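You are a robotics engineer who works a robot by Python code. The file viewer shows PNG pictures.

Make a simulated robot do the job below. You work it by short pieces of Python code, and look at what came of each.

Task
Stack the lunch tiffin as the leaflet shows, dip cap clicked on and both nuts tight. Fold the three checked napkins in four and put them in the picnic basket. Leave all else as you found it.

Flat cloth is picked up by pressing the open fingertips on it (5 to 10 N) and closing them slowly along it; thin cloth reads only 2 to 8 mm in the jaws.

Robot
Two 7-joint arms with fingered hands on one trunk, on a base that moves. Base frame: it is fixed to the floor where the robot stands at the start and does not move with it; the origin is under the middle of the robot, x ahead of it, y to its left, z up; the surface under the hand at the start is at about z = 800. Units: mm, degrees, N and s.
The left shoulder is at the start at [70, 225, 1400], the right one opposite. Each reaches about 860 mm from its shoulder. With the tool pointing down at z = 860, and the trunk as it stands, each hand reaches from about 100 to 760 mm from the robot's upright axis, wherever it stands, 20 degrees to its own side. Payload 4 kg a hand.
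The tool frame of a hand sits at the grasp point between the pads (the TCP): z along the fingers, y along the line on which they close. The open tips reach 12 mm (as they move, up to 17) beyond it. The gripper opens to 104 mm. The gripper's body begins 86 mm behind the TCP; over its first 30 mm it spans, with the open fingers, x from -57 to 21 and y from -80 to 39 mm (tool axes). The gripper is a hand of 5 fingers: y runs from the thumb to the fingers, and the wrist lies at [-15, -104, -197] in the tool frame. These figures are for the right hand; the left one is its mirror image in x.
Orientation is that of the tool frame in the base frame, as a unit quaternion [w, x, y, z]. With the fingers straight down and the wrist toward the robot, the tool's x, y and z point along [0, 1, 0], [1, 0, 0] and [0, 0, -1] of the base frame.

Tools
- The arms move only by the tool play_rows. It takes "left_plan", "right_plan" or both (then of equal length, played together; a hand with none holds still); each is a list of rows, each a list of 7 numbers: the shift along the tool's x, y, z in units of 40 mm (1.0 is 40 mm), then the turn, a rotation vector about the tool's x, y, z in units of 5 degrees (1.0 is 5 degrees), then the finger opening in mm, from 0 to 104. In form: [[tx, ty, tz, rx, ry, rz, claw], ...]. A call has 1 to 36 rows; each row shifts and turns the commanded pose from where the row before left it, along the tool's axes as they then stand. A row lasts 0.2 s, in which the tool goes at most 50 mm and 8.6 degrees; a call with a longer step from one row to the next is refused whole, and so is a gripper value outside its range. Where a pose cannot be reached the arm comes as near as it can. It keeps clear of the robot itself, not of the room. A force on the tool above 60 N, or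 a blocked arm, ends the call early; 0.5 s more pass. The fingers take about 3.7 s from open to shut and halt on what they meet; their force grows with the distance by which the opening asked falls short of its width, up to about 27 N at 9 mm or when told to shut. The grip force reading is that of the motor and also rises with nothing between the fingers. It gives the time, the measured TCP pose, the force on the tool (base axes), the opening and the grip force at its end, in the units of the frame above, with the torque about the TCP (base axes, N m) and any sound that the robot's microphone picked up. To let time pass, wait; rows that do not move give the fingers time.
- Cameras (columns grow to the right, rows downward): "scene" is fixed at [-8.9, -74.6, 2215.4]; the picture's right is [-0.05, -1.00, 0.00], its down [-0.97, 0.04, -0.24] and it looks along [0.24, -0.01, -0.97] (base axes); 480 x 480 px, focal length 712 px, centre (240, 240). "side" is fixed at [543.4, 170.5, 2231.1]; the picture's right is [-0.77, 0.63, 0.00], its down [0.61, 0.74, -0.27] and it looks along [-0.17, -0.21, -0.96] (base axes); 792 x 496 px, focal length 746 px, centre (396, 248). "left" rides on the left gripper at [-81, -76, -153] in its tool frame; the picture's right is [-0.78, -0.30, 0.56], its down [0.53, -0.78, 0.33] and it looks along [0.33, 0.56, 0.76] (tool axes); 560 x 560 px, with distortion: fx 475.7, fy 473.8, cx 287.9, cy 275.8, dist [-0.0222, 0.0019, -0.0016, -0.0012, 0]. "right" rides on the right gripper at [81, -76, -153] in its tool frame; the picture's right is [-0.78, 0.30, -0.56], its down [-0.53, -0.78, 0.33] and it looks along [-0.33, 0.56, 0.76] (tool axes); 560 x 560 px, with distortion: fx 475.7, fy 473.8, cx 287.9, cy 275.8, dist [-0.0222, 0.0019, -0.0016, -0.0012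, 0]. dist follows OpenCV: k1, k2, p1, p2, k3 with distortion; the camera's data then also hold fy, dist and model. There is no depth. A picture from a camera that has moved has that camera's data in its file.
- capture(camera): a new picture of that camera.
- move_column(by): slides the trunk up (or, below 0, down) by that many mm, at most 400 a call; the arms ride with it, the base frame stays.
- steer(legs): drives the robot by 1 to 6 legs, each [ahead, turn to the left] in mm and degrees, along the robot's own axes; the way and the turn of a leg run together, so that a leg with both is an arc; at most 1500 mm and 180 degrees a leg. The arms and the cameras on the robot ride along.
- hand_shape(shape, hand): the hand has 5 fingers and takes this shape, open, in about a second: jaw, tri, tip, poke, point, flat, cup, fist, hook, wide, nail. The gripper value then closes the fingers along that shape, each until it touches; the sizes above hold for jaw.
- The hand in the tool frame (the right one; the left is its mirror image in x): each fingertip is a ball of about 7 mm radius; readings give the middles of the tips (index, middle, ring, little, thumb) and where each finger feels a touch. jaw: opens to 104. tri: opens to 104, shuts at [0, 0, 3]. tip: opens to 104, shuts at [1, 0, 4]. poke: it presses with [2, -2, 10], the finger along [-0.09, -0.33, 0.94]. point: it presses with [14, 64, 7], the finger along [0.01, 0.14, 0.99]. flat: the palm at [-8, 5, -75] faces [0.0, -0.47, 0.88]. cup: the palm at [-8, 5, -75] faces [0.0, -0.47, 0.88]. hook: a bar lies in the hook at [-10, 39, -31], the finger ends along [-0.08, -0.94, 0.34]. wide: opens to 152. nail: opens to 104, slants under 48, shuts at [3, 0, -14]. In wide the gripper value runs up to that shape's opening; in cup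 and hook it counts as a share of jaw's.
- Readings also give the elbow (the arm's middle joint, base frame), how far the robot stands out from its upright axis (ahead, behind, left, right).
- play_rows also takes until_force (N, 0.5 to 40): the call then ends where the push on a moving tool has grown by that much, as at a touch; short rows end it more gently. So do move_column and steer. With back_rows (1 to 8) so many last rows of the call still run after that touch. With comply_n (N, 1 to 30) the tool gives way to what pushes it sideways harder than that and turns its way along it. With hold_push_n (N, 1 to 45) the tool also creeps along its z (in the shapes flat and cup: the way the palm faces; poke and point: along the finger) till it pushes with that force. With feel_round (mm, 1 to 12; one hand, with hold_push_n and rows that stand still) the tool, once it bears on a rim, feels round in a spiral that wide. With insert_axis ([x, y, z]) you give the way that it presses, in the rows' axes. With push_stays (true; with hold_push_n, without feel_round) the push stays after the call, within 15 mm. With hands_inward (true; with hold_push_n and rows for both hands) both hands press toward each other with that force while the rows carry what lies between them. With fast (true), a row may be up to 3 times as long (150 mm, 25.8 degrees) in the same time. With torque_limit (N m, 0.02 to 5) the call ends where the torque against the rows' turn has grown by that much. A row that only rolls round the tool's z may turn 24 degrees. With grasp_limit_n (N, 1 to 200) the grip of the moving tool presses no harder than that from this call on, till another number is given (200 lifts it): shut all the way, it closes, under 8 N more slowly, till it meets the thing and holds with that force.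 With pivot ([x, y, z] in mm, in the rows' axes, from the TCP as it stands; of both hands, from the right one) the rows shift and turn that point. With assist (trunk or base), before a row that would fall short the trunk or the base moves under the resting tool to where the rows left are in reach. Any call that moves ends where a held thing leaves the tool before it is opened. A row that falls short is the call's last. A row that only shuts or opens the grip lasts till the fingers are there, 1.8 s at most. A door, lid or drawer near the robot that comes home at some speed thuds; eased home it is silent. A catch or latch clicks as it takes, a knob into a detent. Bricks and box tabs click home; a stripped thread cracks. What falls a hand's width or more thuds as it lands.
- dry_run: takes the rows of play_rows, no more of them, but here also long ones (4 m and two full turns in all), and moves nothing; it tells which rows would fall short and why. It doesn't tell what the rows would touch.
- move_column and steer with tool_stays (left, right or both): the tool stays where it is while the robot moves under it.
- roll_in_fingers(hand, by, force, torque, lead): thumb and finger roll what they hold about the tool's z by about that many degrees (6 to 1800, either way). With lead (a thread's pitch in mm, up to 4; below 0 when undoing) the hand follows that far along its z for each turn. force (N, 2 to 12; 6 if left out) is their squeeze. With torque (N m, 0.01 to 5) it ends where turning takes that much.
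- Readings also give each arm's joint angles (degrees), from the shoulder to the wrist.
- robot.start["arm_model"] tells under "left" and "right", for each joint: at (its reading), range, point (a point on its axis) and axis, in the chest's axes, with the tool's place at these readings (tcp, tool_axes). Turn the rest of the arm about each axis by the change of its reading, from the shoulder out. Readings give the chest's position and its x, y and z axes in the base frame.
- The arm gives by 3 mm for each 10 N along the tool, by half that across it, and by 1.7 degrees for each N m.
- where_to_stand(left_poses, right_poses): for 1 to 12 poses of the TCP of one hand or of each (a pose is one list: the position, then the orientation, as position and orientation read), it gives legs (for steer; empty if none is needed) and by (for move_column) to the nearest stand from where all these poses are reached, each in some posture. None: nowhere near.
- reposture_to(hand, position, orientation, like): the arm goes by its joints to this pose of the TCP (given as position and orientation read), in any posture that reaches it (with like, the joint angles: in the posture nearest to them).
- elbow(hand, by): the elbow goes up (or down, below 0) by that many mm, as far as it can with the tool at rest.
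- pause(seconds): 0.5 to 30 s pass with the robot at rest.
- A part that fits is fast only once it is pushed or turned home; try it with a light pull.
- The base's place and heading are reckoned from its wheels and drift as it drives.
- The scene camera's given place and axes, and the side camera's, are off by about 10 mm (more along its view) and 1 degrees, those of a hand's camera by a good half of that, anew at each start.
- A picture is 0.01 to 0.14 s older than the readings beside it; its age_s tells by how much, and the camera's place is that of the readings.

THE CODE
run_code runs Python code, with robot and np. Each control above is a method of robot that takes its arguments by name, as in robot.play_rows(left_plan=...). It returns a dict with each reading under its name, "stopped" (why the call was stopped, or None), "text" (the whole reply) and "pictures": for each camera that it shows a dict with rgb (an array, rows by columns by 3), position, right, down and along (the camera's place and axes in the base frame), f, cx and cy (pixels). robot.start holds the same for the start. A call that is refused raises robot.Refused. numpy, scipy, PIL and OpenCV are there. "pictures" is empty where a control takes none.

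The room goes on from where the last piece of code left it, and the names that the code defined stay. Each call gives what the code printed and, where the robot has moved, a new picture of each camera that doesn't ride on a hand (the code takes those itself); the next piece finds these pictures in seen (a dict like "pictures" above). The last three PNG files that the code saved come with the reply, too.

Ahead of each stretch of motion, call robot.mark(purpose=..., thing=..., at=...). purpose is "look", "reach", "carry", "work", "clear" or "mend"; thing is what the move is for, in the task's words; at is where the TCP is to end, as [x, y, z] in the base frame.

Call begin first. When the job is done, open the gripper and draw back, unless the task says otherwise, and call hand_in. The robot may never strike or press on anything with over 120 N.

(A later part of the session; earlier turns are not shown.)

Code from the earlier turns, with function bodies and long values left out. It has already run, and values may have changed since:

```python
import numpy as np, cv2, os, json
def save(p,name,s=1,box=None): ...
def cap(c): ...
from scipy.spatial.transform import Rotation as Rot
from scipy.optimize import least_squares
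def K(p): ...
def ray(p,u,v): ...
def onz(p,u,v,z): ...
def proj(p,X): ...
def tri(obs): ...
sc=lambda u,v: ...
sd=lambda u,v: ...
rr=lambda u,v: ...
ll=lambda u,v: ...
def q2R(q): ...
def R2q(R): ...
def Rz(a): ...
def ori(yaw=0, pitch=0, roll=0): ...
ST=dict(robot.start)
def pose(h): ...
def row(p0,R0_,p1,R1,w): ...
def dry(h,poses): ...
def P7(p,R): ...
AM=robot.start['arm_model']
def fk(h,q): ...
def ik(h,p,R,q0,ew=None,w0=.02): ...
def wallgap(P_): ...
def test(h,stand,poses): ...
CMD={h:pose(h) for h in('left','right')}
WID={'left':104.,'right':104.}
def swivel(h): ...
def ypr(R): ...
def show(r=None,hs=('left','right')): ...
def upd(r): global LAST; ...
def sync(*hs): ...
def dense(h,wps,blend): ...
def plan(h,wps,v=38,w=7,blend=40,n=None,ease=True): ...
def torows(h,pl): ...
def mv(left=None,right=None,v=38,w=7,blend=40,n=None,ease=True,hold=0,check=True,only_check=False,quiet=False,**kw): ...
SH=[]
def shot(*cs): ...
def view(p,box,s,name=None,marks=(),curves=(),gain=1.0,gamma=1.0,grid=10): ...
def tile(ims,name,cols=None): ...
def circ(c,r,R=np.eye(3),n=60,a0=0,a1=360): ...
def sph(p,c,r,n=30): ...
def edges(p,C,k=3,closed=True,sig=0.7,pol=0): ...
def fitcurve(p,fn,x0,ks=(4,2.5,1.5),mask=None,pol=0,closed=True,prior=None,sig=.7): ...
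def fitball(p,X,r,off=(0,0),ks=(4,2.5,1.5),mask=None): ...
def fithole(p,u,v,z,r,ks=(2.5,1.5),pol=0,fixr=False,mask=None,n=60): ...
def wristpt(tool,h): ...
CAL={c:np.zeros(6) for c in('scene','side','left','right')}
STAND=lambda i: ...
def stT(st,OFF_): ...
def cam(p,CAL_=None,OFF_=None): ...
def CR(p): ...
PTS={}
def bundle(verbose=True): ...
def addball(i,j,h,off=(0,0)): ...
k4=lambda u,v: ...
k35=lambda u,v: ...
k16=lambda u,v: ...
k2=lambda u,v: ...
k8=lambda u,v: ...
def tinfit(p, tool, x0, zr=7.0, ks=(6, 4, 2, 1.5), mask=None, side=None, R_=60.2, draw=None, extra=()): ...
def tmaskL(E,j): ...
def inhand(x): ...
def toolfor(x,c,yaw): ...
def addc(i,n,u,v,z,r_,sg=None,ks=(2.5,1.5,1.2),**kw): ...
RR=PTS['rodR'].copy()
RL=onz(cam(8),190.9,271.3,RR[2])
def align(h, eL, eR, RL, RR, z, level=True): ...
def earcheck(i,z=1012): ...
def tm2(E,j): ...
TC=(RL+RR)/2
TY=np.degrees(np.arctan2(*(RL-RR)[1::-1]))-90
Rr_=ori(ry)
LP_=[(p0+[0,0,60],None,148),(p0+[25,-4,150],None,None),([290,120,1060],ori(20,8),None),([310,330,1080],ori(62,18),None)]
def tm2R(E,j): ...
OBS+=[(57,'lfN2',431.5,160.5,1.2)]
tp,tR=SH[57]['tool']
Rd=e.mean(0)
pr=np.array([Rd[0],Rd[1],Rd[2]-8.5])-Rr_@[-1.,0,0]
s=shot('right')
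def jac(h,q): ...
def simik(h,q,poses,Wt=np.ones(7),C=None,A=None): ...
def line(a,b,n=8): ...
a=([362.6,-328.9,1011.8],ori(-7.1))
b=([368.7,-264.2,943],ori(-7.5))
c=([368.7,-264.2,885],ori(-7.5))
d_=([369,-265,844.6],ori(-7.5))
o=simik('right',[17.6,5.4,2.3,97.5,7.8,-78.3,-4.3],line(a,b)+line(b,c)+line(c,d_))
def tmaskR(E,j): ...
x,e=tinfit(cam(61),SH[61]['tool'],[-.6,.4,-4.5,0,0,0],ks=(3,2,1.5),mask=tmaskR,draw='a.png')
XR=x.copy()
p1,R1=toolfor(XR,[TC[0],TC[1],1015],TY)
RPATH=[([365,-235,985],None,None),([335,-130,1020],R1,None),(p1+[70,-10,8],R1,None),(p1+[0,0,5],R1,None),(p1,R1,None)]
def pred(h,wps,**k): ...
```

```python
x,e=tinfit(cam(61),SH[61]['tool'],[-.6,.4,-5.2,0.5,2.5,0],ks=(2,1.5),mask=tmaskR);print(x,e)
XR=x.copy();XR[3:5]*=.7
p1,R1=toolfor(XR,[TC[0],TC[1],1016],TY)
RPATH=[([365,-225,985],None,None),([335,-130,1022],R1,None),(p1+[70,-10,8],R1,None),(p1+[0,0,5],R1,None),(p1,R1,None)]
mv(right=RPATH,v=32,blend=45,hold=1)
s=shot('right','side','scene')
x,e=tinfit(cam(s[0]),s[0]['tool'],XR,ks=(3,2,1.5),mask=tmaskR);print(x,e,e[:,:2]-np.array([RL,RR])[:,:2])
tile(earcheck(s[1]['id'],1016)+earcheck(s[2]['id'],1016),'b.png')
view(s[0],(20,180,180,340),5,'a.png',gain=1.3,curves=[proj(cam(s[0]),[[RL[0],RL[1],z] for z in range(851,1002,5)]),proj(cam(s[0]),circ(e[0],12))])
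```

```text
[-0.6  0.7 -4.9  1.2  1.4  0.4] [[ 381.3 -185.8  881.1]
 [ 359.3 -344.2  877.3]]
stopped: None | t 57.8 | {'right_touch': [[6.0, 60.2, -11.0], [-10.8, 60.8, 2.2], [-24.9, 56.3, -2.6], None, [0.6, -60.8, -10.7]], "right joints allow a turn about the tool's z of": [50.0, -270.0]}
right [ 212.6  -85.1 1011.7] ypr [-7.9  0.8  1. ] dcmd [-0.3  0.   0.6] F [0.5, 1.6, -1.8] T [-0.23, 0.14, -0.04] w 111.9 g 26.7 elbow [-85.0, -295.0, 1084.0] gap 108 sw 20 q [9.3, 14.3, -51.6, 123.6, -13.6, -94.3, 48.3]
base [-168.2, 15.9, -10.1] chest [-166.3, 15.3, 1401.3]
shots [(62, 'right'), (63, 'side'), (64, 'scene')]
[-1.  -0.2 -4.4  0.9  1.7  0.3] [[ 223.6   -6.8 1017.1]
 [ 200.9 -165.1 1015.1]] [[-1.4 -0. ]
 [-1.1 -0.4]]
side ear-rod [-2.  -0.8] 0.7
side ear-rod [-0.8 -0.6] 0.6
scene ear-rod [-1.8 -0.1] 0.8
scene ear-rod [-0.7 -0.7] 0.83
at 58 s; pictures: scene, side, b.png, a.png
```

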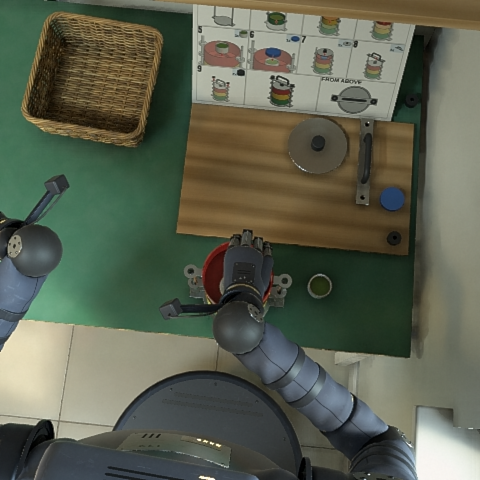

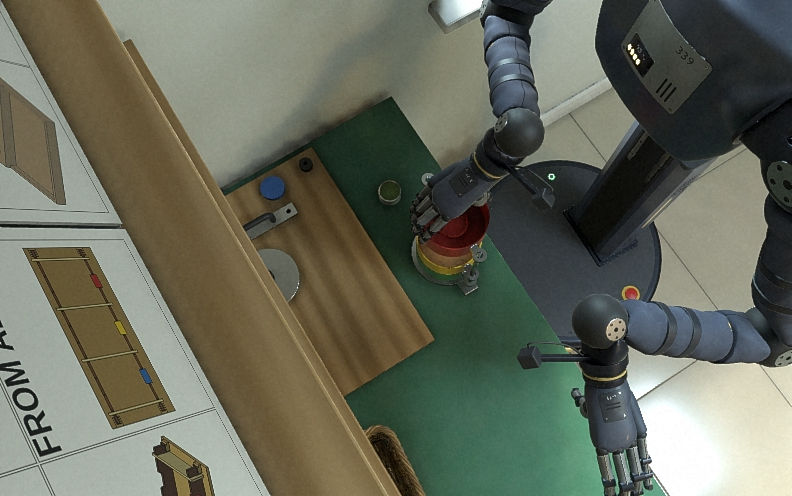

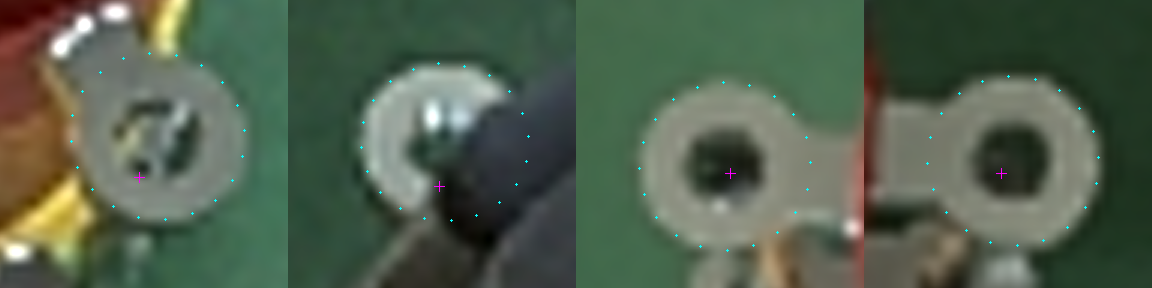

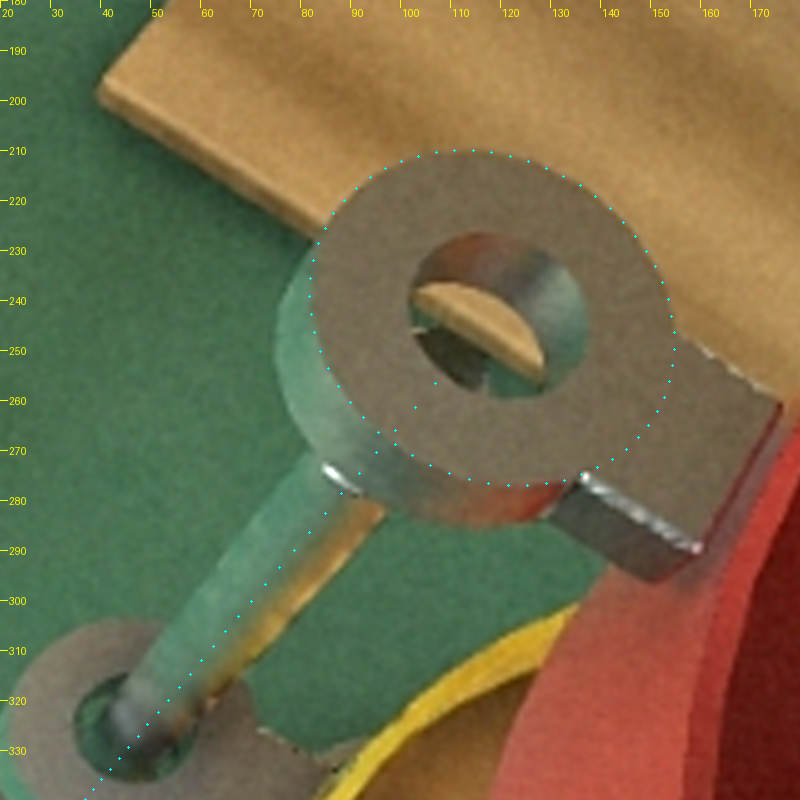

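```python
robot.mark(purpose='carry',thing='red tin',at=[214,-85,940])
p0=CMD['right'][0]+[1.2,0.4,0];R0r=Rz(-.35)@CMD['right'][1]
r=mv(right=[(p0-[0,0,3],R0r,None),(p0-[0,0,27],None,None)],v=4.5,ease=False,until_force=6,blend=2)
s=shot('right');view(s,(20,170,200,350),4,'a.png',gain=1.3)
x2,e=tinfit(cam(s),s['tool'],x,ks=(3,2,1.5),mask=tmaskR);print(x2,e)
if not r['stopped'] and abs(x2[2]-x[2])<1.5 and abs(x2[4]-x[4])<1.5:
    mv(right=[([p0[0],p0[1],950],None,None)],v=18)
    r=mv(right=[([p0[0],p0[1],929],None,None)],v=3,ease=False,until_force=6)
    s=shot('right','scene','side');x2,e=tinfit(cam(s[0]),s[0]['tool'],x,ks=(3,2,1.5),mask=tmaskR,draw='b.png');print(x2,e)
```

```text
stopped: None | t 59.6 | {'right_touch': [[6.2, 59.8, -10.1], [-9.6, 60.1, 1.6], [-25.5, 56.4, -1.9], None, [0.3, -60.5, -10.5]], "right joints allow a turn about the tool's z of": [50.0, -260.0]}
right [213.8 -84.8 984.2] ypr [-8.4  0.8  1. ] dcmd [-0.3 -0.1  0.1] F [1.5, 1.3, -1.9] T [-0.23, 0.24, 0.01] w 111.3 g 27.1 elbow [-92.0, -300.0, 1084.0] gap 102 sw 20 q [8.2, 15.4, -52.7, 119.8, -14.5, -89.7, 51.0]
base [-168.2, 15.9, -10.1] chest [-166.3, 15.3, 1401.4]
shots [(65, 'right')]
[-0.5 -0.4 -4.9  2.   2.6  0.1] [[ 225.1   -6.1  991.3]
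 [ 201.5 -164.3  986.8]]
stopped: None | t 60.8 | {'right_touch': [[6.7, 60.0, -10.5], [-10.2, 59.0, 1.9], [-25.1, 55.8, -1.9], None, [-0.4, -61.0, -10.6]], "right joints allow a turn about the tool's z of": [50.0, -260.0]}
right [213.7 -84.7 950. ] ypr [-8.4  0.8  1. ] dcmd [-0.4  0.   0. ] F [2.3, 0.4, -0.4] T [-0.01, 0.47, 0.08] w 111.3 g 26.2 elbow [-103.0, -301.0, 1083.0] gap 100 sw 20 q [6.3, 16.0, -53.2, 114.9, -16.1, -83.6, 53.1]
base [-168.2, 15.9, -10.1] chest [-166.3, 15.4, 1401.4]
stopped: stopped in row 7 (right hand): the force on the tool changed by as much as was asked; the commanded pose now lies on the row's line, as far along as the tool got | t 62.8 | {'right_touch': [[6.1, 59.0, -9.7], [-10.3, 59.2, 1.6], [-24.8, 56.0, -2.1], None, [-0.1, -61.8, -10.6]], "right joints allow a turn about the tool's z of": [50.0, -260.0], 'stopped in row 7 (right hand)': "the force on the tool changed by as much as was asked; the commanded pose now lies on the row's line, as far along as the tool got"}
right [214.1 -84.  939.6] ypr [-8.4  0.5  1. ] dcmd [0. 0. 0.] F [-0.6, 0.6, 0.5] T [-0.16, 0.01, -0.02] w 111.3 g 26.8 elbow [-105.0, -300.0, 1083.0] gap 100 sw 20 q [6.0, 15.9, -53.1, 113.2, -16.3, -81.9, 53.5]
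base [-168.2, 15.9, -10.1] chest [-166.7, 15.4, 1401.3]
shots [(66, 'right'), (67, 'scene'), (68, 'side')]
[-0.6 -0.7 -4.2  1.1  1.5  0.4] [[ 225.6   -5.3  944.5]
 [ 201.  -163.4  943.1]]
at 63 s; pictures: scene, side, a.png, b.png
```

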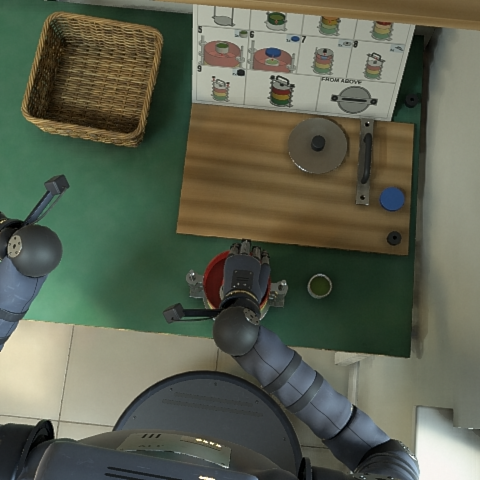

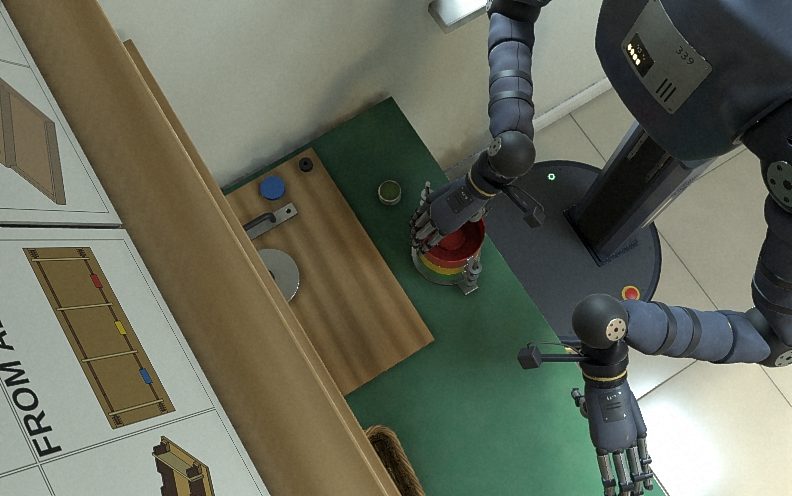

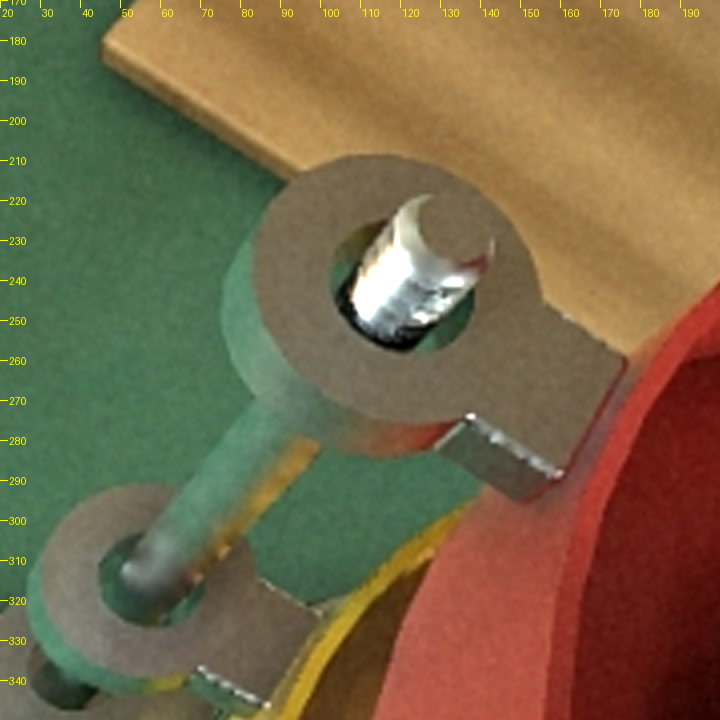

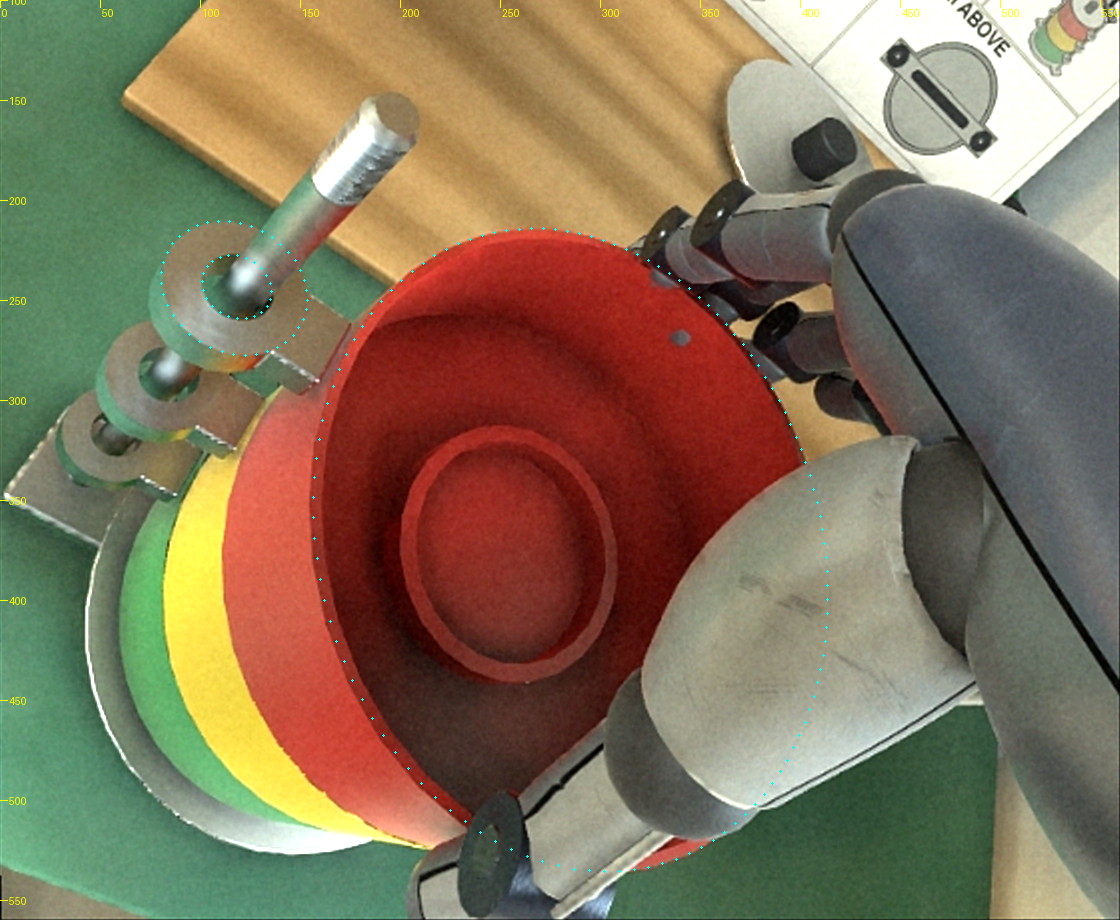

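```python
def chain(ws,n=8):
    o=[]
    for a,b in zip(ws,ws[1:]): o+=line(a,b,n)
    return o
o=simik('left',[19,11,-74.6,88.6,-15.7,-73.9,80.3],chain([([214.6,-86,843.5],ori(-8.8)),([235,-90,1030],ori(-8.8)),([330,100,1035],ori(-30)),([385.6,237,966],ori(-56.6)),([385.6,237,885],ori(-56.6))]));print('L4',o[-1])
o=simik('left',[20.7,54.6,-58.5,91.1,67.5,-27.2,-23.4],chain([([315,190,864],ori(-56.6)),([335,150,985],ori(-48)),([345,-20,1020],ori(-18)),([299,-99,1017],ori(-8.6)),([214,-86,1009],ori(-8.6))]));print('L5',o[-1])
o=simik('left',[34.6,5.9,-61.3,65,0,-59.9,62.9],chain([([402,-77,869],ori(-8)),([380,-80,990],ori(-8)),([228,-88,1015],ori(-9.7))]));print('L2',o[-1])
ims=[]
addc(66,'rodL',195,159.5,1001.5,2.9,ks=(3,2));OBS+=[(8,'rodL',190.9,271.3,.4),(1,'rodL',476.1,259.5,1.)]
OBS+=[(66,'bLN',61,147,2.),(66,'lfN2',491,171,1.2),(66,'lfN1',450,128,1.2)]
for i in(67,68): addball(i,66,'right')
bundle(False);print(CAL,PTS['rodL'],PTS['rodR'])
p=cam(66)
xo,q=fitcurve(p,lambda x:proj(p,circ([213.3,-84.5,x[0]],x[1],n=80)),[912,27],(5,3,1.5));print('ring',xo,q)
for r0 in(23.3,27):
    xr,q=fitcurve(p,lambda x:proj(p,circ([x[0],x[1],xo[0]],x[2],n=80)),[213.3,-84.5,r0],(3,2,1.5));print(xr,q)
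view(p,(170,290,340,460),5,'a.png',curves=[proj(p,circ([213.3,-84.5,xo[0]],xo[1],n=80))])
cc=tri([(cam(67),320.3,285.3),(cam(68),389,190.2)]);print(cc)
tile([view(SH[67],(300,266,340,306),16,gain=1.3,grid=5),view(SH[68],(369,172,409,212),16,gain=1.3,grid=5)],'b.png')
```

```text
L4 (array([ 29. ,  53.8, -57.2,  78.1,  89.3, -33.7, -45.3]), array([  94.8,  458.2, 1224.3]))
L5 (array([  22.2,    8.9,  -65.8,  114. ,  -10.4, -100.5,   65. ]), array([  77.2,  234.2, 1100.1]))
L2 (array([  27.3,   10.3,  -67.5,  113.2,   -5.2, -100.1,   67.1]), array([ 103.2,  237.9, 1113.4]))
rodL 66 [193.7 159.9] [224.8  -5.8   3.5] 0.3
{'scene': array([-0.5,  0.9, 12.3,  0.4, -0.3,  0.6]), 'side': array([ 1. ,  3. , 11.4, -0.7,  0.2, -0.3]), 'left': array([-0.3, -2.6, -5.9, -0.1, -0.4,  0.2]), 'right': array([-2.5,  0. , -3.4,  0.1, -0.4,  0.8])} [226.4  -6.4 999. ] [ 202.  -164.7 1001.9]
ring [911.9  26.5] 0.425
[214.5 -86.2  24.7] 0.95
[213.5 -84.4  26.5] 0.425
(array([ 222.4, -249.9,  825.5]), [0.0, 0.0])
at 63 s; pictures: a.png, b.png
```

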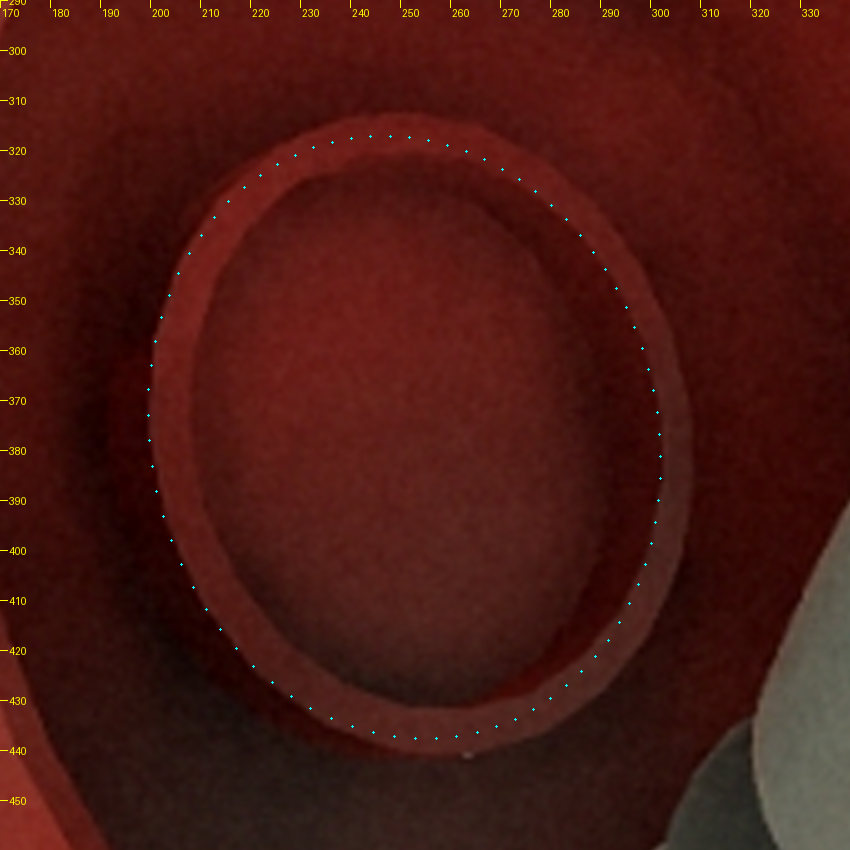

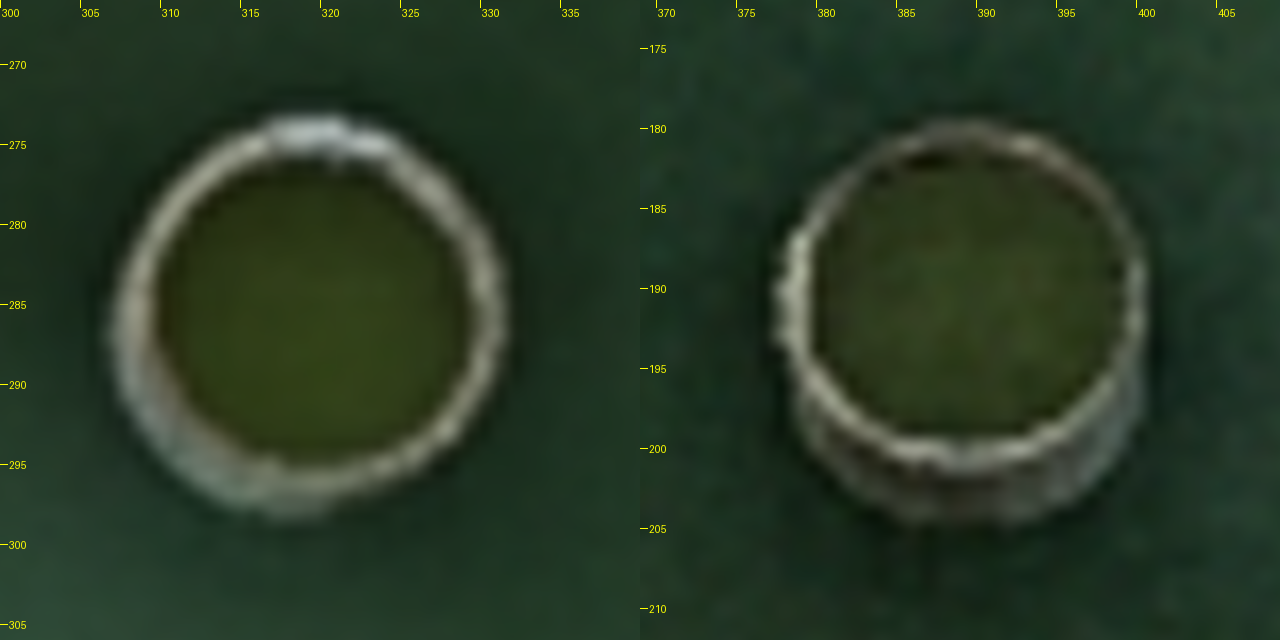

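```python
p0=CMD['right'][0].copy()
for yw,pt in((12,0),(5,0),(0,8),(-8,15)):
    Rc=ori(yw,pt);W_=[(p0+[0,0,90],None,None),([224,-250,1035],Rc,None),([222.4,-250,818],Rc,None)]
    print(yw,pt,'cam',np.array([222.4,-250,818])+Rc@[81,-76,-153]);pred('right',W_)
```

```text
12 0 cam [ 131.2 -186.6  971. ]
pred gaps [102, 106, 101, 67, 28, -10, -42, -51, -43, -34, -24, -12, -3, 1] end q [  0.9  34.2 -37.5  92.7  16.9 -37.3  18.5] elbow [-147.7 -394.3 1121.9]
5 0 cam [ 139.6 -175.9  971. ]
pred gaps [102, 106, 102, 71, 35, 1, -30, -39, -32, -23, -13, -2, 7, 12] end q [ -0.7  32.1 -36.   93.7   8.8 -40.2  28.2] elbow [-153.4 -383.1 1115.3]
0 8 cam [ 125.8 -169.   958.9]
pred gaps [102, 106, 102, 69, 32, -4, -37, -45, -37, -27, -15, -1, 10, 16] end q [ -5.2  31.5 -35.7  94.2  -8.8 -33.5  45. ] elbow [-174.7 -376.4 1113.6]
-8 15 cam [ 121.8 -154.1  946.1]
pred gaps [102, 106, 103, 71, 36, 1, -29, -37, -28, -17, -4, 11, 24, 31] end q [ -8.5  28.6 -35.9  93.2 -32.6 -33.7  67.8] elbow [-189.9 -358.9 1107. ]
at 63 s; pictures: none, as the robot has not moved
```

```python
def CA(): return np.array(ST['chest position']),np.array(ST['chest axes']).T
def ikgap(h,p,R,gap,q0=None,C=None,A=None):
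    C0,A0=CA();C=C0 if C is None else C;A=A0 if A is None else A
    q0=np.array(ST[h+'_joint angles'] if q0 is None else q0,float);lo,hi=np.array(AM[h]['range']).T
    def f(q):
        P_,R_,pts=fk(h,q);return list(C+A@P_-p)+list(Rot.from_matrix((A@R_).T@R).as_rotvec(degrees=True)*4)+[0.1*(wallgap(C+A@pts[3])-gap)]+list(.002*(q-q0))
    s=least_squares(f,np.clip(q0,lo+1,hi-1),bounds=(lo,hi));return s.x,np.linalg.norm(s.fun[:6])
def jpath(h,q0,q1,n=6):
    C,A=CA()
    for t in np.linspace(0,1,n+1):
        p,R,pts=fk(h,np.array(q0)+(np.array(q1)-q0)*t);e=C+A@pts[3];print((C+A@p).round(0),ypr(A@R).round(0),'elbow',e.round(0),round(wallgap(e)))
p0=CMD['right'][0].copy();up=[(p0+[0,0,90],None,148)]
o=simik('right',ST['right_joint angles'],plan('right',up));qa=o[-1][0]
Rc=ori(14)
for g in(130,160):
    qb,e=ikgap('right',np.array([224,-250,1025]),Rc,g,qa);print(qb,e);jpath('right',qa,qb)
    o=simik('right',qb,chain([([224,-250,1025],Rc),([222,-250,818],Rc),([222,-250,1030],Rc),([213,-85,1040],Rc),([213,-85,925],Rc)],4));print([round(wallgap(e)) for q,e in o],o[3],o[-1])
```

```text
[ -3.6   8.2   0.3 126.1  20.8 -86.6 -15.7] 0.00018149892076820036
[ 214.  -84. 1030.] [-8.  0.  1.] elbow [ -74. -288. 1084.] 116
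[ 221. -104. 1029.] [-4. -2.  1.] elbow [ -85. -284. 1082.] 119
[ 226. -127. 1029.] [-0. -4.  0.] elbow [ -96. -280. 1079.] 121
[ 229. -154. 1028.] [ 4. -5. -1.] elbow [-108. -276. 1077.] 124
[ 230. -183. 1027.] [ 8. -4. -1.] elbow [-120. -272. 1076.] 126
[ 229. -215. 1026.] [11. -2. -1.] elbow [-132. -269. 1075.] 128
[ 224. -250. 1025.] [14. -0.  0.] elbow [-146. -265. 1074.] 130
[135, 139, 142, 143, 142, 139, 135, 130, 153, 176, 200, 223, 215, 209, 203, 199] (array([ -9.6,   6.4,  -2.1,  92.5,  23.1, -48.9, -29. ]), array([-177.5, -247.4, 1074.7])) (array([-12.2,  -2. , -24.1, 112.8,  -5.4, -65.3,  -2.4]), array([-184.8, -189.9, 1075.6]))
[ -3.4   2.8   3.4 126.   18.5 -88.6 -21.1] 0.00018330594032981058
[ 214.  -84. 1030.] [-8.  0.  1.] elbow [ -74. -288. 1084.] 116
[ 223. -103. 1033.] [-4. -2.  1.] elbow [ -84. -279. 1081.] 124
[ 230. -126. 1035.] [ 0. -4.  0.] elbow [ -94. -270. 1078.] 131
[ 234. -152. 1035.] [ 4. -4. -1.] elbow [-104. -261. 1075.] 139
[ 235. -182. 1033.] [ 8. -4. -1.] elbow [-115. -253. 1073.] 146
[ 232. -215. 1030.] [11. -2. -1.] elbow [-127. -244. 1072.] 153
[ 224. -250. 1025.] [14. -0.  0.] elbow [-140. -235. 1071.] 160
[164, 166, 167, 167, 168, 167, 164, 160, 183, 206, 229, 251, 243, 236, 230, 225] (array([ -9.6,   2. ,   2.3,  92.5,  22.5, -50.7, -34.6]), array([-173.7, -224.2, 1073. ])) (array([-14.1,  -6.6, -20.6, 112.8,  -6.2, -64.8,  -8.1]), array([-189.9, -163.4, 1079.8]))
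at 63 s; pictures: none, as the robot has not moved
```

```python
def repo(h,p,R,gap=140,q=None):
    if q is None:
        q,e=ikgap(h,np.array(p,float),R,gap);assert e<1,e
    r=upd(robot.reposture_to(hand=h,position=[float(v) for v in p],orientation=R2q(R),like=[float(v) for v in q]));CMD[h]=(np.array(p,float),R);show(r,(h,));sync(h)
robot.mark(purpose='clear',thing='red tin',at=[214,-84,1030])
mv(right=[(None,None,144)],hold=1,quiet=True)
mv(right=up,v=32)
robot.mark(purpose='reach',thing='dip cup',at=[222,-250,820])
repo('right',[224,-250,1025],Rc,140)
upd(robot.hand_shape(shape='tri',hand='right'));WID['right']=104;print(ST['right_fingertips'])
s=shot('right','scene','side');save(s[0],'a.png',1.6)
```

```text
stopped: None | t 65.5 | {"right joints allow a turn about the tool's z of": [40.0, -270.0]}
right [ 213.3  -84.4 1028.9] ypr [-8.4  0.8  0.8] dcmd [-0.8 -0.4 -0.7] F [-1.2, 0.4, -1.9] T [-0.13, -0.27, -0.09] w 147.1 g 0.0 elbow [-76.0, -290.0, 1085.0] gap 114 sw 20 q [10.6, 13.2, -51.2, 125.3, -13.3, -97.7, 47.5]
base [-168.2, 15.9, -10.1] chest [-166.4, 15.5, 1401.9]
stopped: None | t 67.6 | {}
right [ 223.9 -250.  1024.9] ypr [14.  -0.3 -0. ] dcmd [-0.1  0.  -0.1] F [0.5, -0.4, -1.2] T [-0.02, 0.05, -0.04] w 147.1 g 0.1 elbow [-148.0, -287.0, 1079.0] gap 108 sw 15 q [-3.4, 12.4, -2.1, 125.9, 22.5, -85.3, -11.6]
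base [-168.2, 15.9, -10.1] chest [-166.5, 15.5, 1401.8]
[[9.6, 59.5, 3.5], [-9.5, 59.0, 3.7], [-24.3, -7.6, -50.5], [-36.8, -8.5, -54.5], [1.7, -59.8, 2.4]]
shots [(69, 'right'), (70, 'scene'), (71, 'side')]
at 68 s; pictures: scene, side, a.png
```

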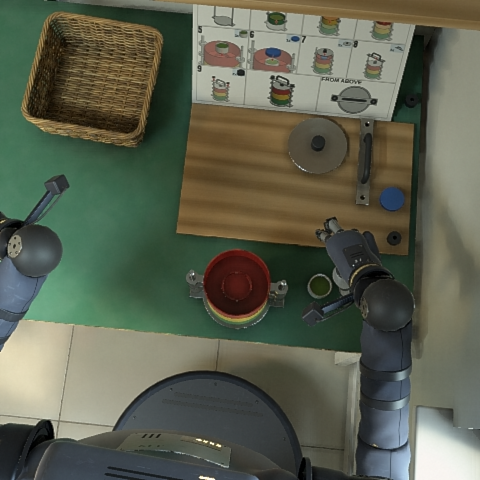

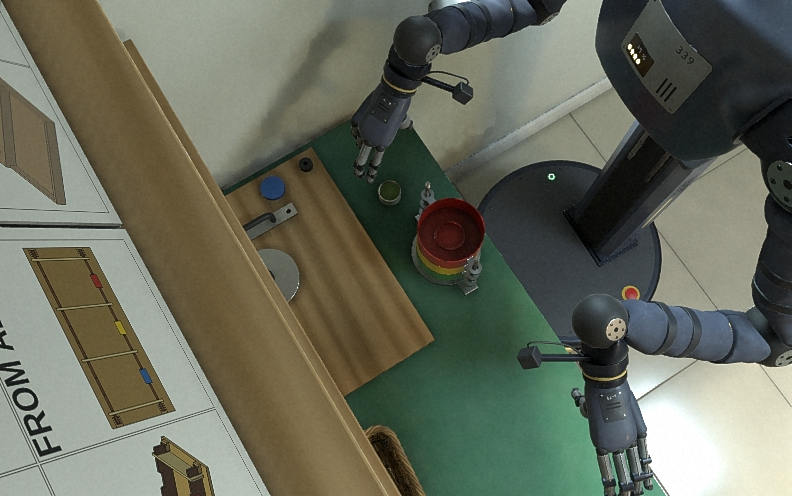

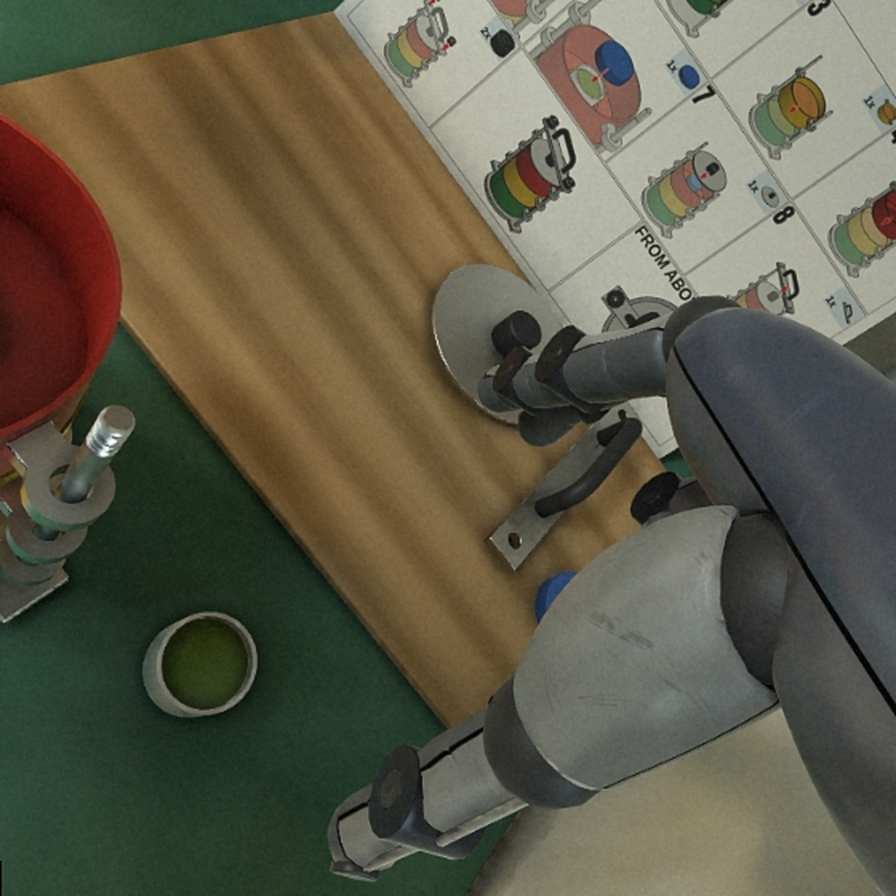

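```python
ims=[]
addc(69,'rodR',73.5,262.5,1001.8,3.0,ks=(2,1.5));addc(69,'hnear',321.7,338,815.7,5,ks=(2,1.5))
addc(69,'cup',129.5,414,828,22.3,ks=(2,1.5));OBS+=[(67,'cup',320.3,285.2,.4),(68,'cup',389.2,190.3,.4),(69,'lfN1',384.3,186,1.2),(69,'lfG1',268,79.3,1.5),(69,'lfG2',335,169,1.5)]
for i in(70,71): addball(i,69,'right')
bundle(False);print(CAL,[(n,PTS[n]) for n in('cup','rodL','rodR','cap','lid')])
cup=PTS['cup'].copy();pc=np.array([cup[0],cup[1],822.])
mv(right=[(pc+[0,0,40],Rc,70)],v=32)
s=shot('right');addc(s['id'],'cup',*proj(cam(s),cup)[0],cup[2],22.3,ks=(4,2,1.5));bundle(False);print(PTS['cup']);cup=PTS['cup'].copy()
p=cam(s);tp,tR=pose('right');view(p,(100,200,400,500),3.3,'b.png',curves=[proj(p,circ(cup,22.3)),proj(p,circ([cup[0],cup[1],803],22.3))]+[sph(p,tp+tR@np.array(t),7) for t in ST['right_fingertips']],gain=1.3,grid=20);tile(ims,'a.png');print(ST['right_fingertips'])
```

```text
rodR 69 [ 72.8 262.4] [ 201.4 -165.1    3.1] 0.32
hnear 69 [321.  337.5] [ 401.8 -347.7    4.9] 1.0
cup 69 [129.9 413.5] [ 222.1 -248.7   22.4] 0.73
{'scene': array([-0.2,  0.2, 12. ,  0.4, -0.3,  0.6]), 'side': array([ 1.1,  3. , 11.3, -0.7,  0.2, -0.3]), 'left': array([ 0. , -2.5, -5.9, -0.1, -0.3,  0.2]), 'right': array([-2.6, -0.2, -3.6,  0.1, -0.4,  0.8])} [('cup', array([ 222.5, -249.3,  826.5])), ('rodL', array([226.4,  -6.3, 999.1])), ('rodR', array([ 202. , -164.9, 1001. ])), ('cap', array([ 397.1, -407.6,  818.8])), ('lid', array([ 517.7, -262.5,  815.8]))]
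stopped: None | t 70.4 | {"right joints allow a turn about the tool's z of": [30.0, -200.0]}
right [ 223.5 -248.8  861.3] ypr [14.   0.3  0. ] dcmd [ 1.   0.5 -0.7] F [0.5, 2.0, -1.6] T [-0.25, -0.03, -0.16] w 67.3 g 0.2 elbow [-185.0, -278.0, 1080.0] gap 112 sw 17 q [-10.1, 12.0, -6.5, 101.2, 22.1, -53.9, -19.2]
base [-168.2, 15.9, -10.1] chest [-166.6, 15.4, 1401.4]
shots [(72, 'right')]
cup 72 [246.3 377. ] [ 222.9 -249.    22.5] 0.62
[ 222.6 -249.   826.9]
[[8.3, 39.6, 3.9], [-9.3, 39.6, 1.6], [-25.1, -7.4, -55.9], [-36.1, -7.4, -62.5], [1.3, -38.5, 2.9]]
at 70 s; pictures: scene, side, b.png, a.png
```

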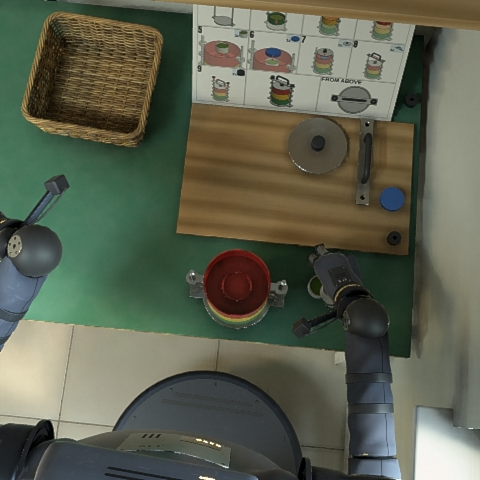

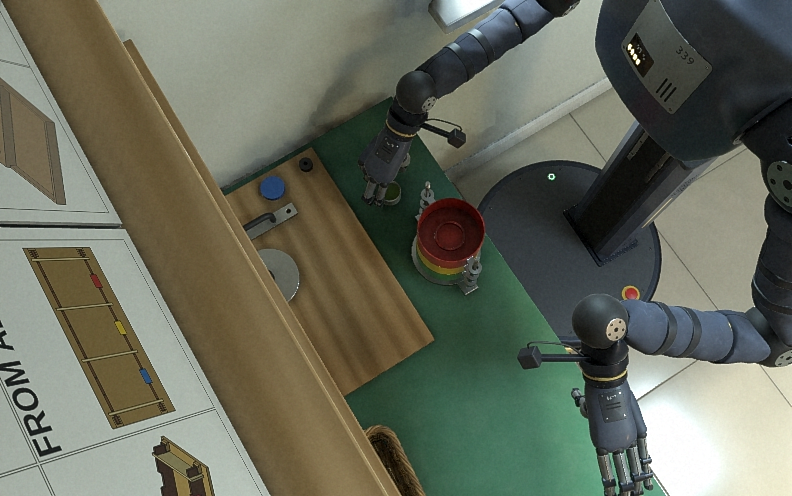

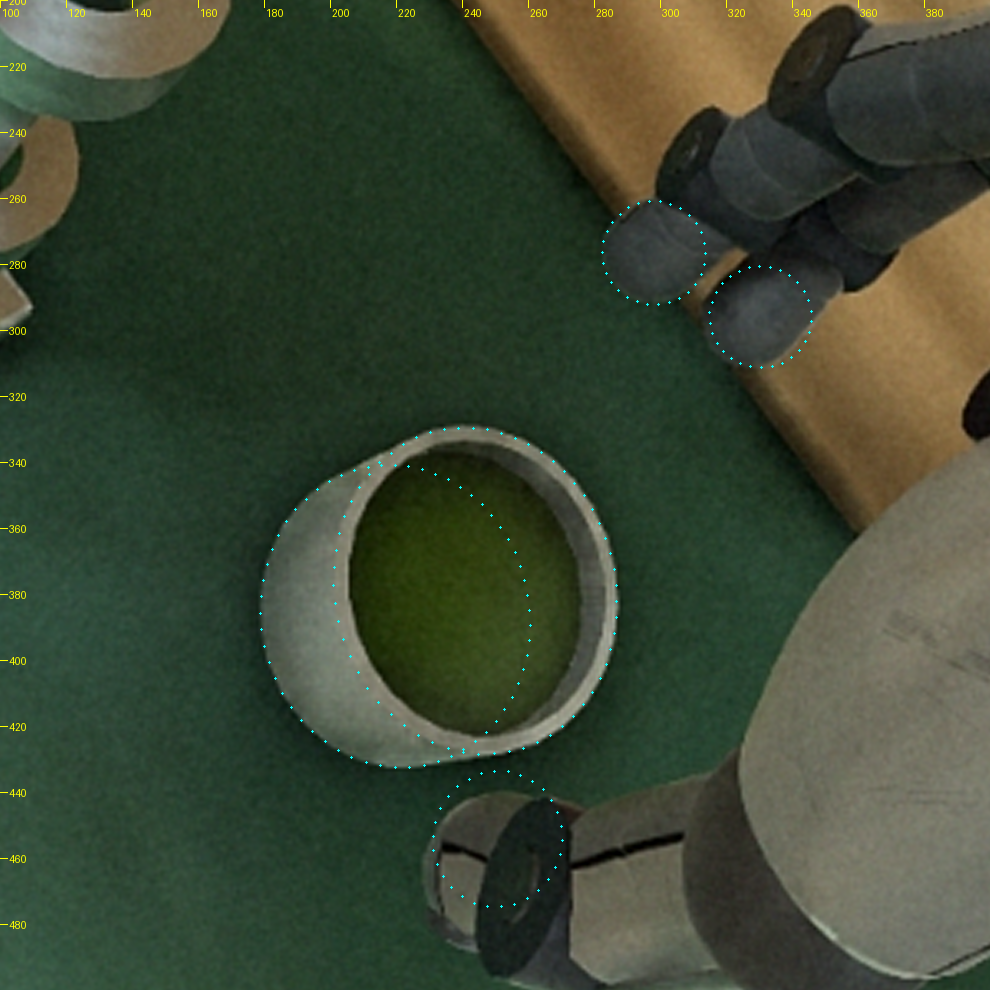

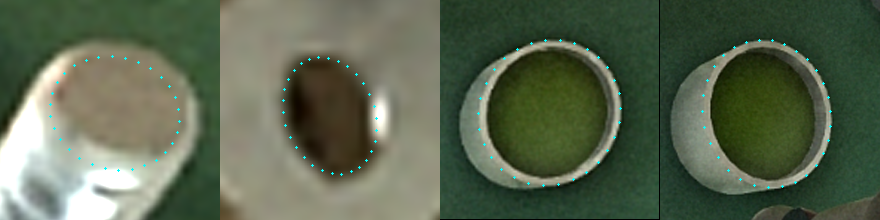

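```python
pc=np.array([cup[0],cup[1],823.])
mv(right=[(pc,Rc,62)],v=18)
mv(right=[(None,None,30)],hold=2,grasp_limit_n=12)
print(ST['right_fingertips'])
def cupfit(p,c0,r=22.4,draw=None,box=(150,220,400,470)):
    p=cam(p);x,q=fitcurve(p,lambda x:proj(p,circ(x,r,n=80)),c0,(4,2.5,1.5),prior=[.02,.02,.3])
    if draw: view(p,box,4,draw,curves=[proj(p,circ(x,r,n=80))],gain=1.3,grid=20)
    tp,tR=p['tool'];print('fit',x,round(q,2),'in tool',tR.T@(x-tp));return x
robot.mark(purpose='carry',thing='dip cup',at=[214,-85,926])
mv(right=[(pc+[0,0,25],None,None)],v=14)
s=shot('right');cupfit(s,cup+[0,0,25],draw='a.png');print(ST['right_fingertips'])
```

```text
stopped: None | t 71.7 | {"right joints allow a turn about the tool's z of": [30.0, -190.0]}
right [ 224.2 -249.   823. ] ypr [14.   0.3  0. ] dcmd [1.6 0.  0. ] F [0.8, 0.3, 0.0] T [-0.17, 0.22, -0.05] w 61.6 g 0.1 elbow [-179.0, -281.0, 1080.0] gap 110 sw 19 q [-9.0, 12.6, -8.7, 93.4, 23.2, -46.7, -20.3]
base [-168.2, 15.9, -10.1] chest [-166.5, 15.2, 1401.5]
stopped: None | t 73.3 | {'left_mean force': [0.49, -0.39, 1.95], 'right_mean force': [0.83, 0.3, 0.37], 'right_touch': [[8.0, 21.1, 4.0], [-7.1, 20.0, 4.7], None, None, [1.0, -21.9, 3.7]], "right joints allow a turn about the tool's z of": [30.0, -190.0]}
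right [ 223.8 -248.8  822.7] ypr [14.   0.3  0. ] dcmd [ 1.2  0.2 -0.3] F [0.8, 0.3, 0.5] T [-0.19, 0.29, -0.02] w 36.9 g 12.2 elbow [-180.0, -281.0, 1080.0] gap 109 sw 19 q [-9.1, 12.6, -8.7, 93.4, 23.1, -46.7, -20.2]
base [-168.2, 15.9, -10.1] chest [-166.5, 15.3, 1401.5]
[[9.8, 24.6, 3.7], [-8.9, 24.5, 3.6], [-25.2, -6.7, -63.4], [-36.6, -6.3, -69.8], [-0.6, -26.0, 2.6]]
stopped: None | t 74.6 | {'right_touch': [[7.9, 20.6, 3.9], [-7.2, 20.2, 4.0], None, None, [1.2, -22.0, 2.4]], "right joints allow a turn about the tool's z of": [30.0, -200.0]}
right [ 223.2 -249.1  848.2] ypr [14.   0.3  0. ] dcmd [ 0.6 -0.1  0.2] F [0.5, 1.3, -3.0] T [-0.13, -0.1, -0.14] w 36.9 g 11.8 elbow [-184.0, -284.0, 1080.9] gap 106 sw 19 q [-9.8, 13.2, -8.1, 98.7, 22.4, -51.0, -18.4]
base [-168.2, 15.9, -10.1] chest [-166.4, 15.3, 1401.5]
shots [(73, 'right')]
fit [ 222.3 -248.8  851.9] 0.65 in tool [ 0.5 -0.8 -3.7]
[[9.8, 24.6, 3.7], [-8.9, 24.5, 3.6], [-26.0, -3.8, -65.2], [-36.8, -5.8, -69.7], [-0.6, -26.0, 2.6]]
at 75 s; pictures: scene, side, a.png
```

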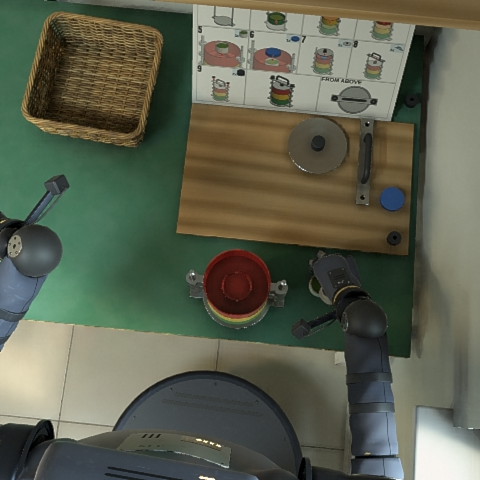

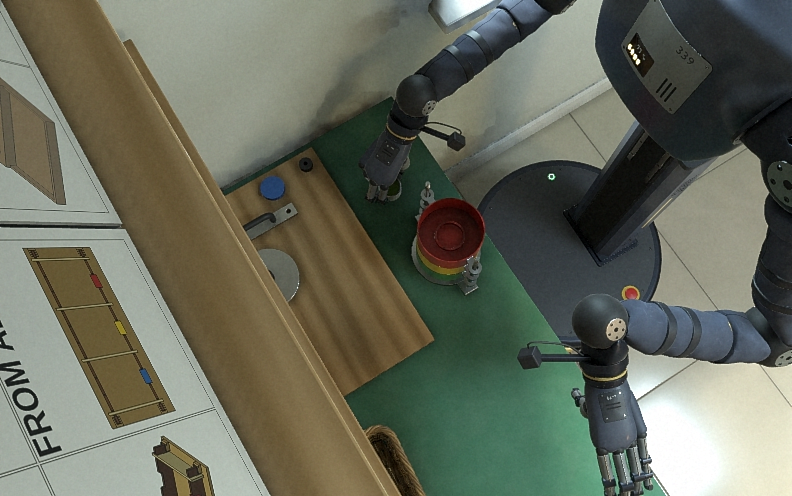

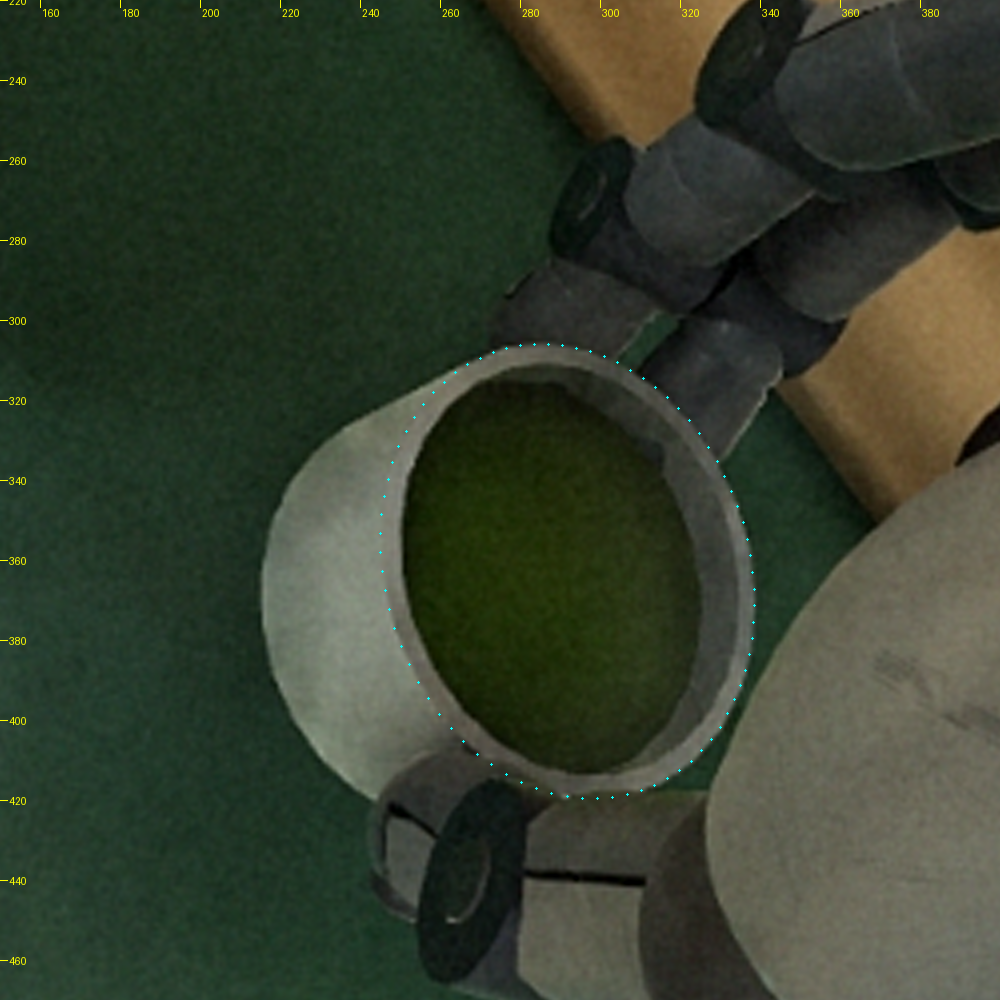

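```python
p=cam(70);ims=[]
for i in(70,71):
    u,v=proj(cam(i),[213.5,-85,950.5])[0];c,C,x,q=fithole(cam(i),u,v,950.5,60.2,ks=(2,1.5));print(x,q)
    u,v=proj(cam(i),[213.5,-85,912])[0];c,C,x,q=fithole(cam(i),u,v,912,27.5,ks=(2,1.5));print(x,q)
cin=np.array([0.5,-0.8,-3.7]);ring=np.array([213.7,-85.3,912.])
def at(c,R,t): return np.array(c,float)-R@t
W_=[([222.6,-249,1030],None,None),([218,-165,1058],None,None),(at([ring[0],ring[1],1045],Rc,cin),None,None),(at([ring[0],ring[1],966],Rc,cin),None,None)]
pred('right',W_,v=32)
mv(right=W_,v=32,blend=35,hold=1)
s=shot('right');tp,tR=pose('right');cx=cupfit(s,tp+tR@cin)
p=cam(s);m=lambda E:(E[:,0]<235)*1.
xr,q=fitcurve(p,lambda x:proj(p,circ([x[0],x[1],912],24.7,n=80)),ring[:2],(4,2,1.5),mask=m);print(xr,q)
xt,q=fitcurve(p,lambda x:proj(p,circ([x[0],x[1],950.5],60.2,n=120)),ring[:2],(4,2,1.5),mask=lambda E:(E[:,0]<280)*1.);print(xt,q)
view(p,(60,150,460,550),2.6,'a.png',curves=[proj(p,circ([*xr,912],24.7,n=80)),proj(p,circ(cx,22.4)),proj(p,circ([*xt,950.5],60.2,n=120))],marks=proj(p,[RL]),gain=1.4,grid=20)
```

```text
[213.2 -85.2  59.1] 0.7666666666666667
[212.9 -85.7  26.9] 0.6333333333333333
[213.5 -85.   58.5] 0.85
[213.  -83.1  26. ] 0.8166666666666667
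pred gaps [105, 102, 99, 95, 92, 90, 98, 114, 131, 149, 166, 174, 170, 166, 165] end q [ -7.3   4.1 -29.8 118.4  -3.9 -73.2   5.9] elbow [-163.1 -227.5 1072.2]
stopped: None | t 77.9 | {'right_touch': [[7.3, 21.7, 3.8], [-6.9, 19.6, 4.4], None, None, [1.6, -21.9, 3.0]], "right joints allow a turn about the tool's z of": [50.0, -240.0]}
right [215.2 -85.5 962.3] ypr [14.1  0.2  0.1] dcmd [0.6 0.1 0. ] F [-0.3, -0.1, -2.2] T [0.05, -0.13, -0.04] w 36.7 g 11.7 elbow [-135.0, -289.0, 1079.0] gap 107 sw 15 q [-0.3, 14.2, -39.1, 118.3, -0.9, -73.4, 19.4]
base [-168.2, 15.9, -10.1] chest [-166.4, 15.4, 1401.7]
shots [(74, 'right')]
fit [213.9 -85.  966.8] 0.55 in tool [ 0.8 -1.1 -4.5]
[215.1 -85.7] 0.4625
[213.3 -84.5] 0.4
at 78 s; pictures: scene, side, a.png
```

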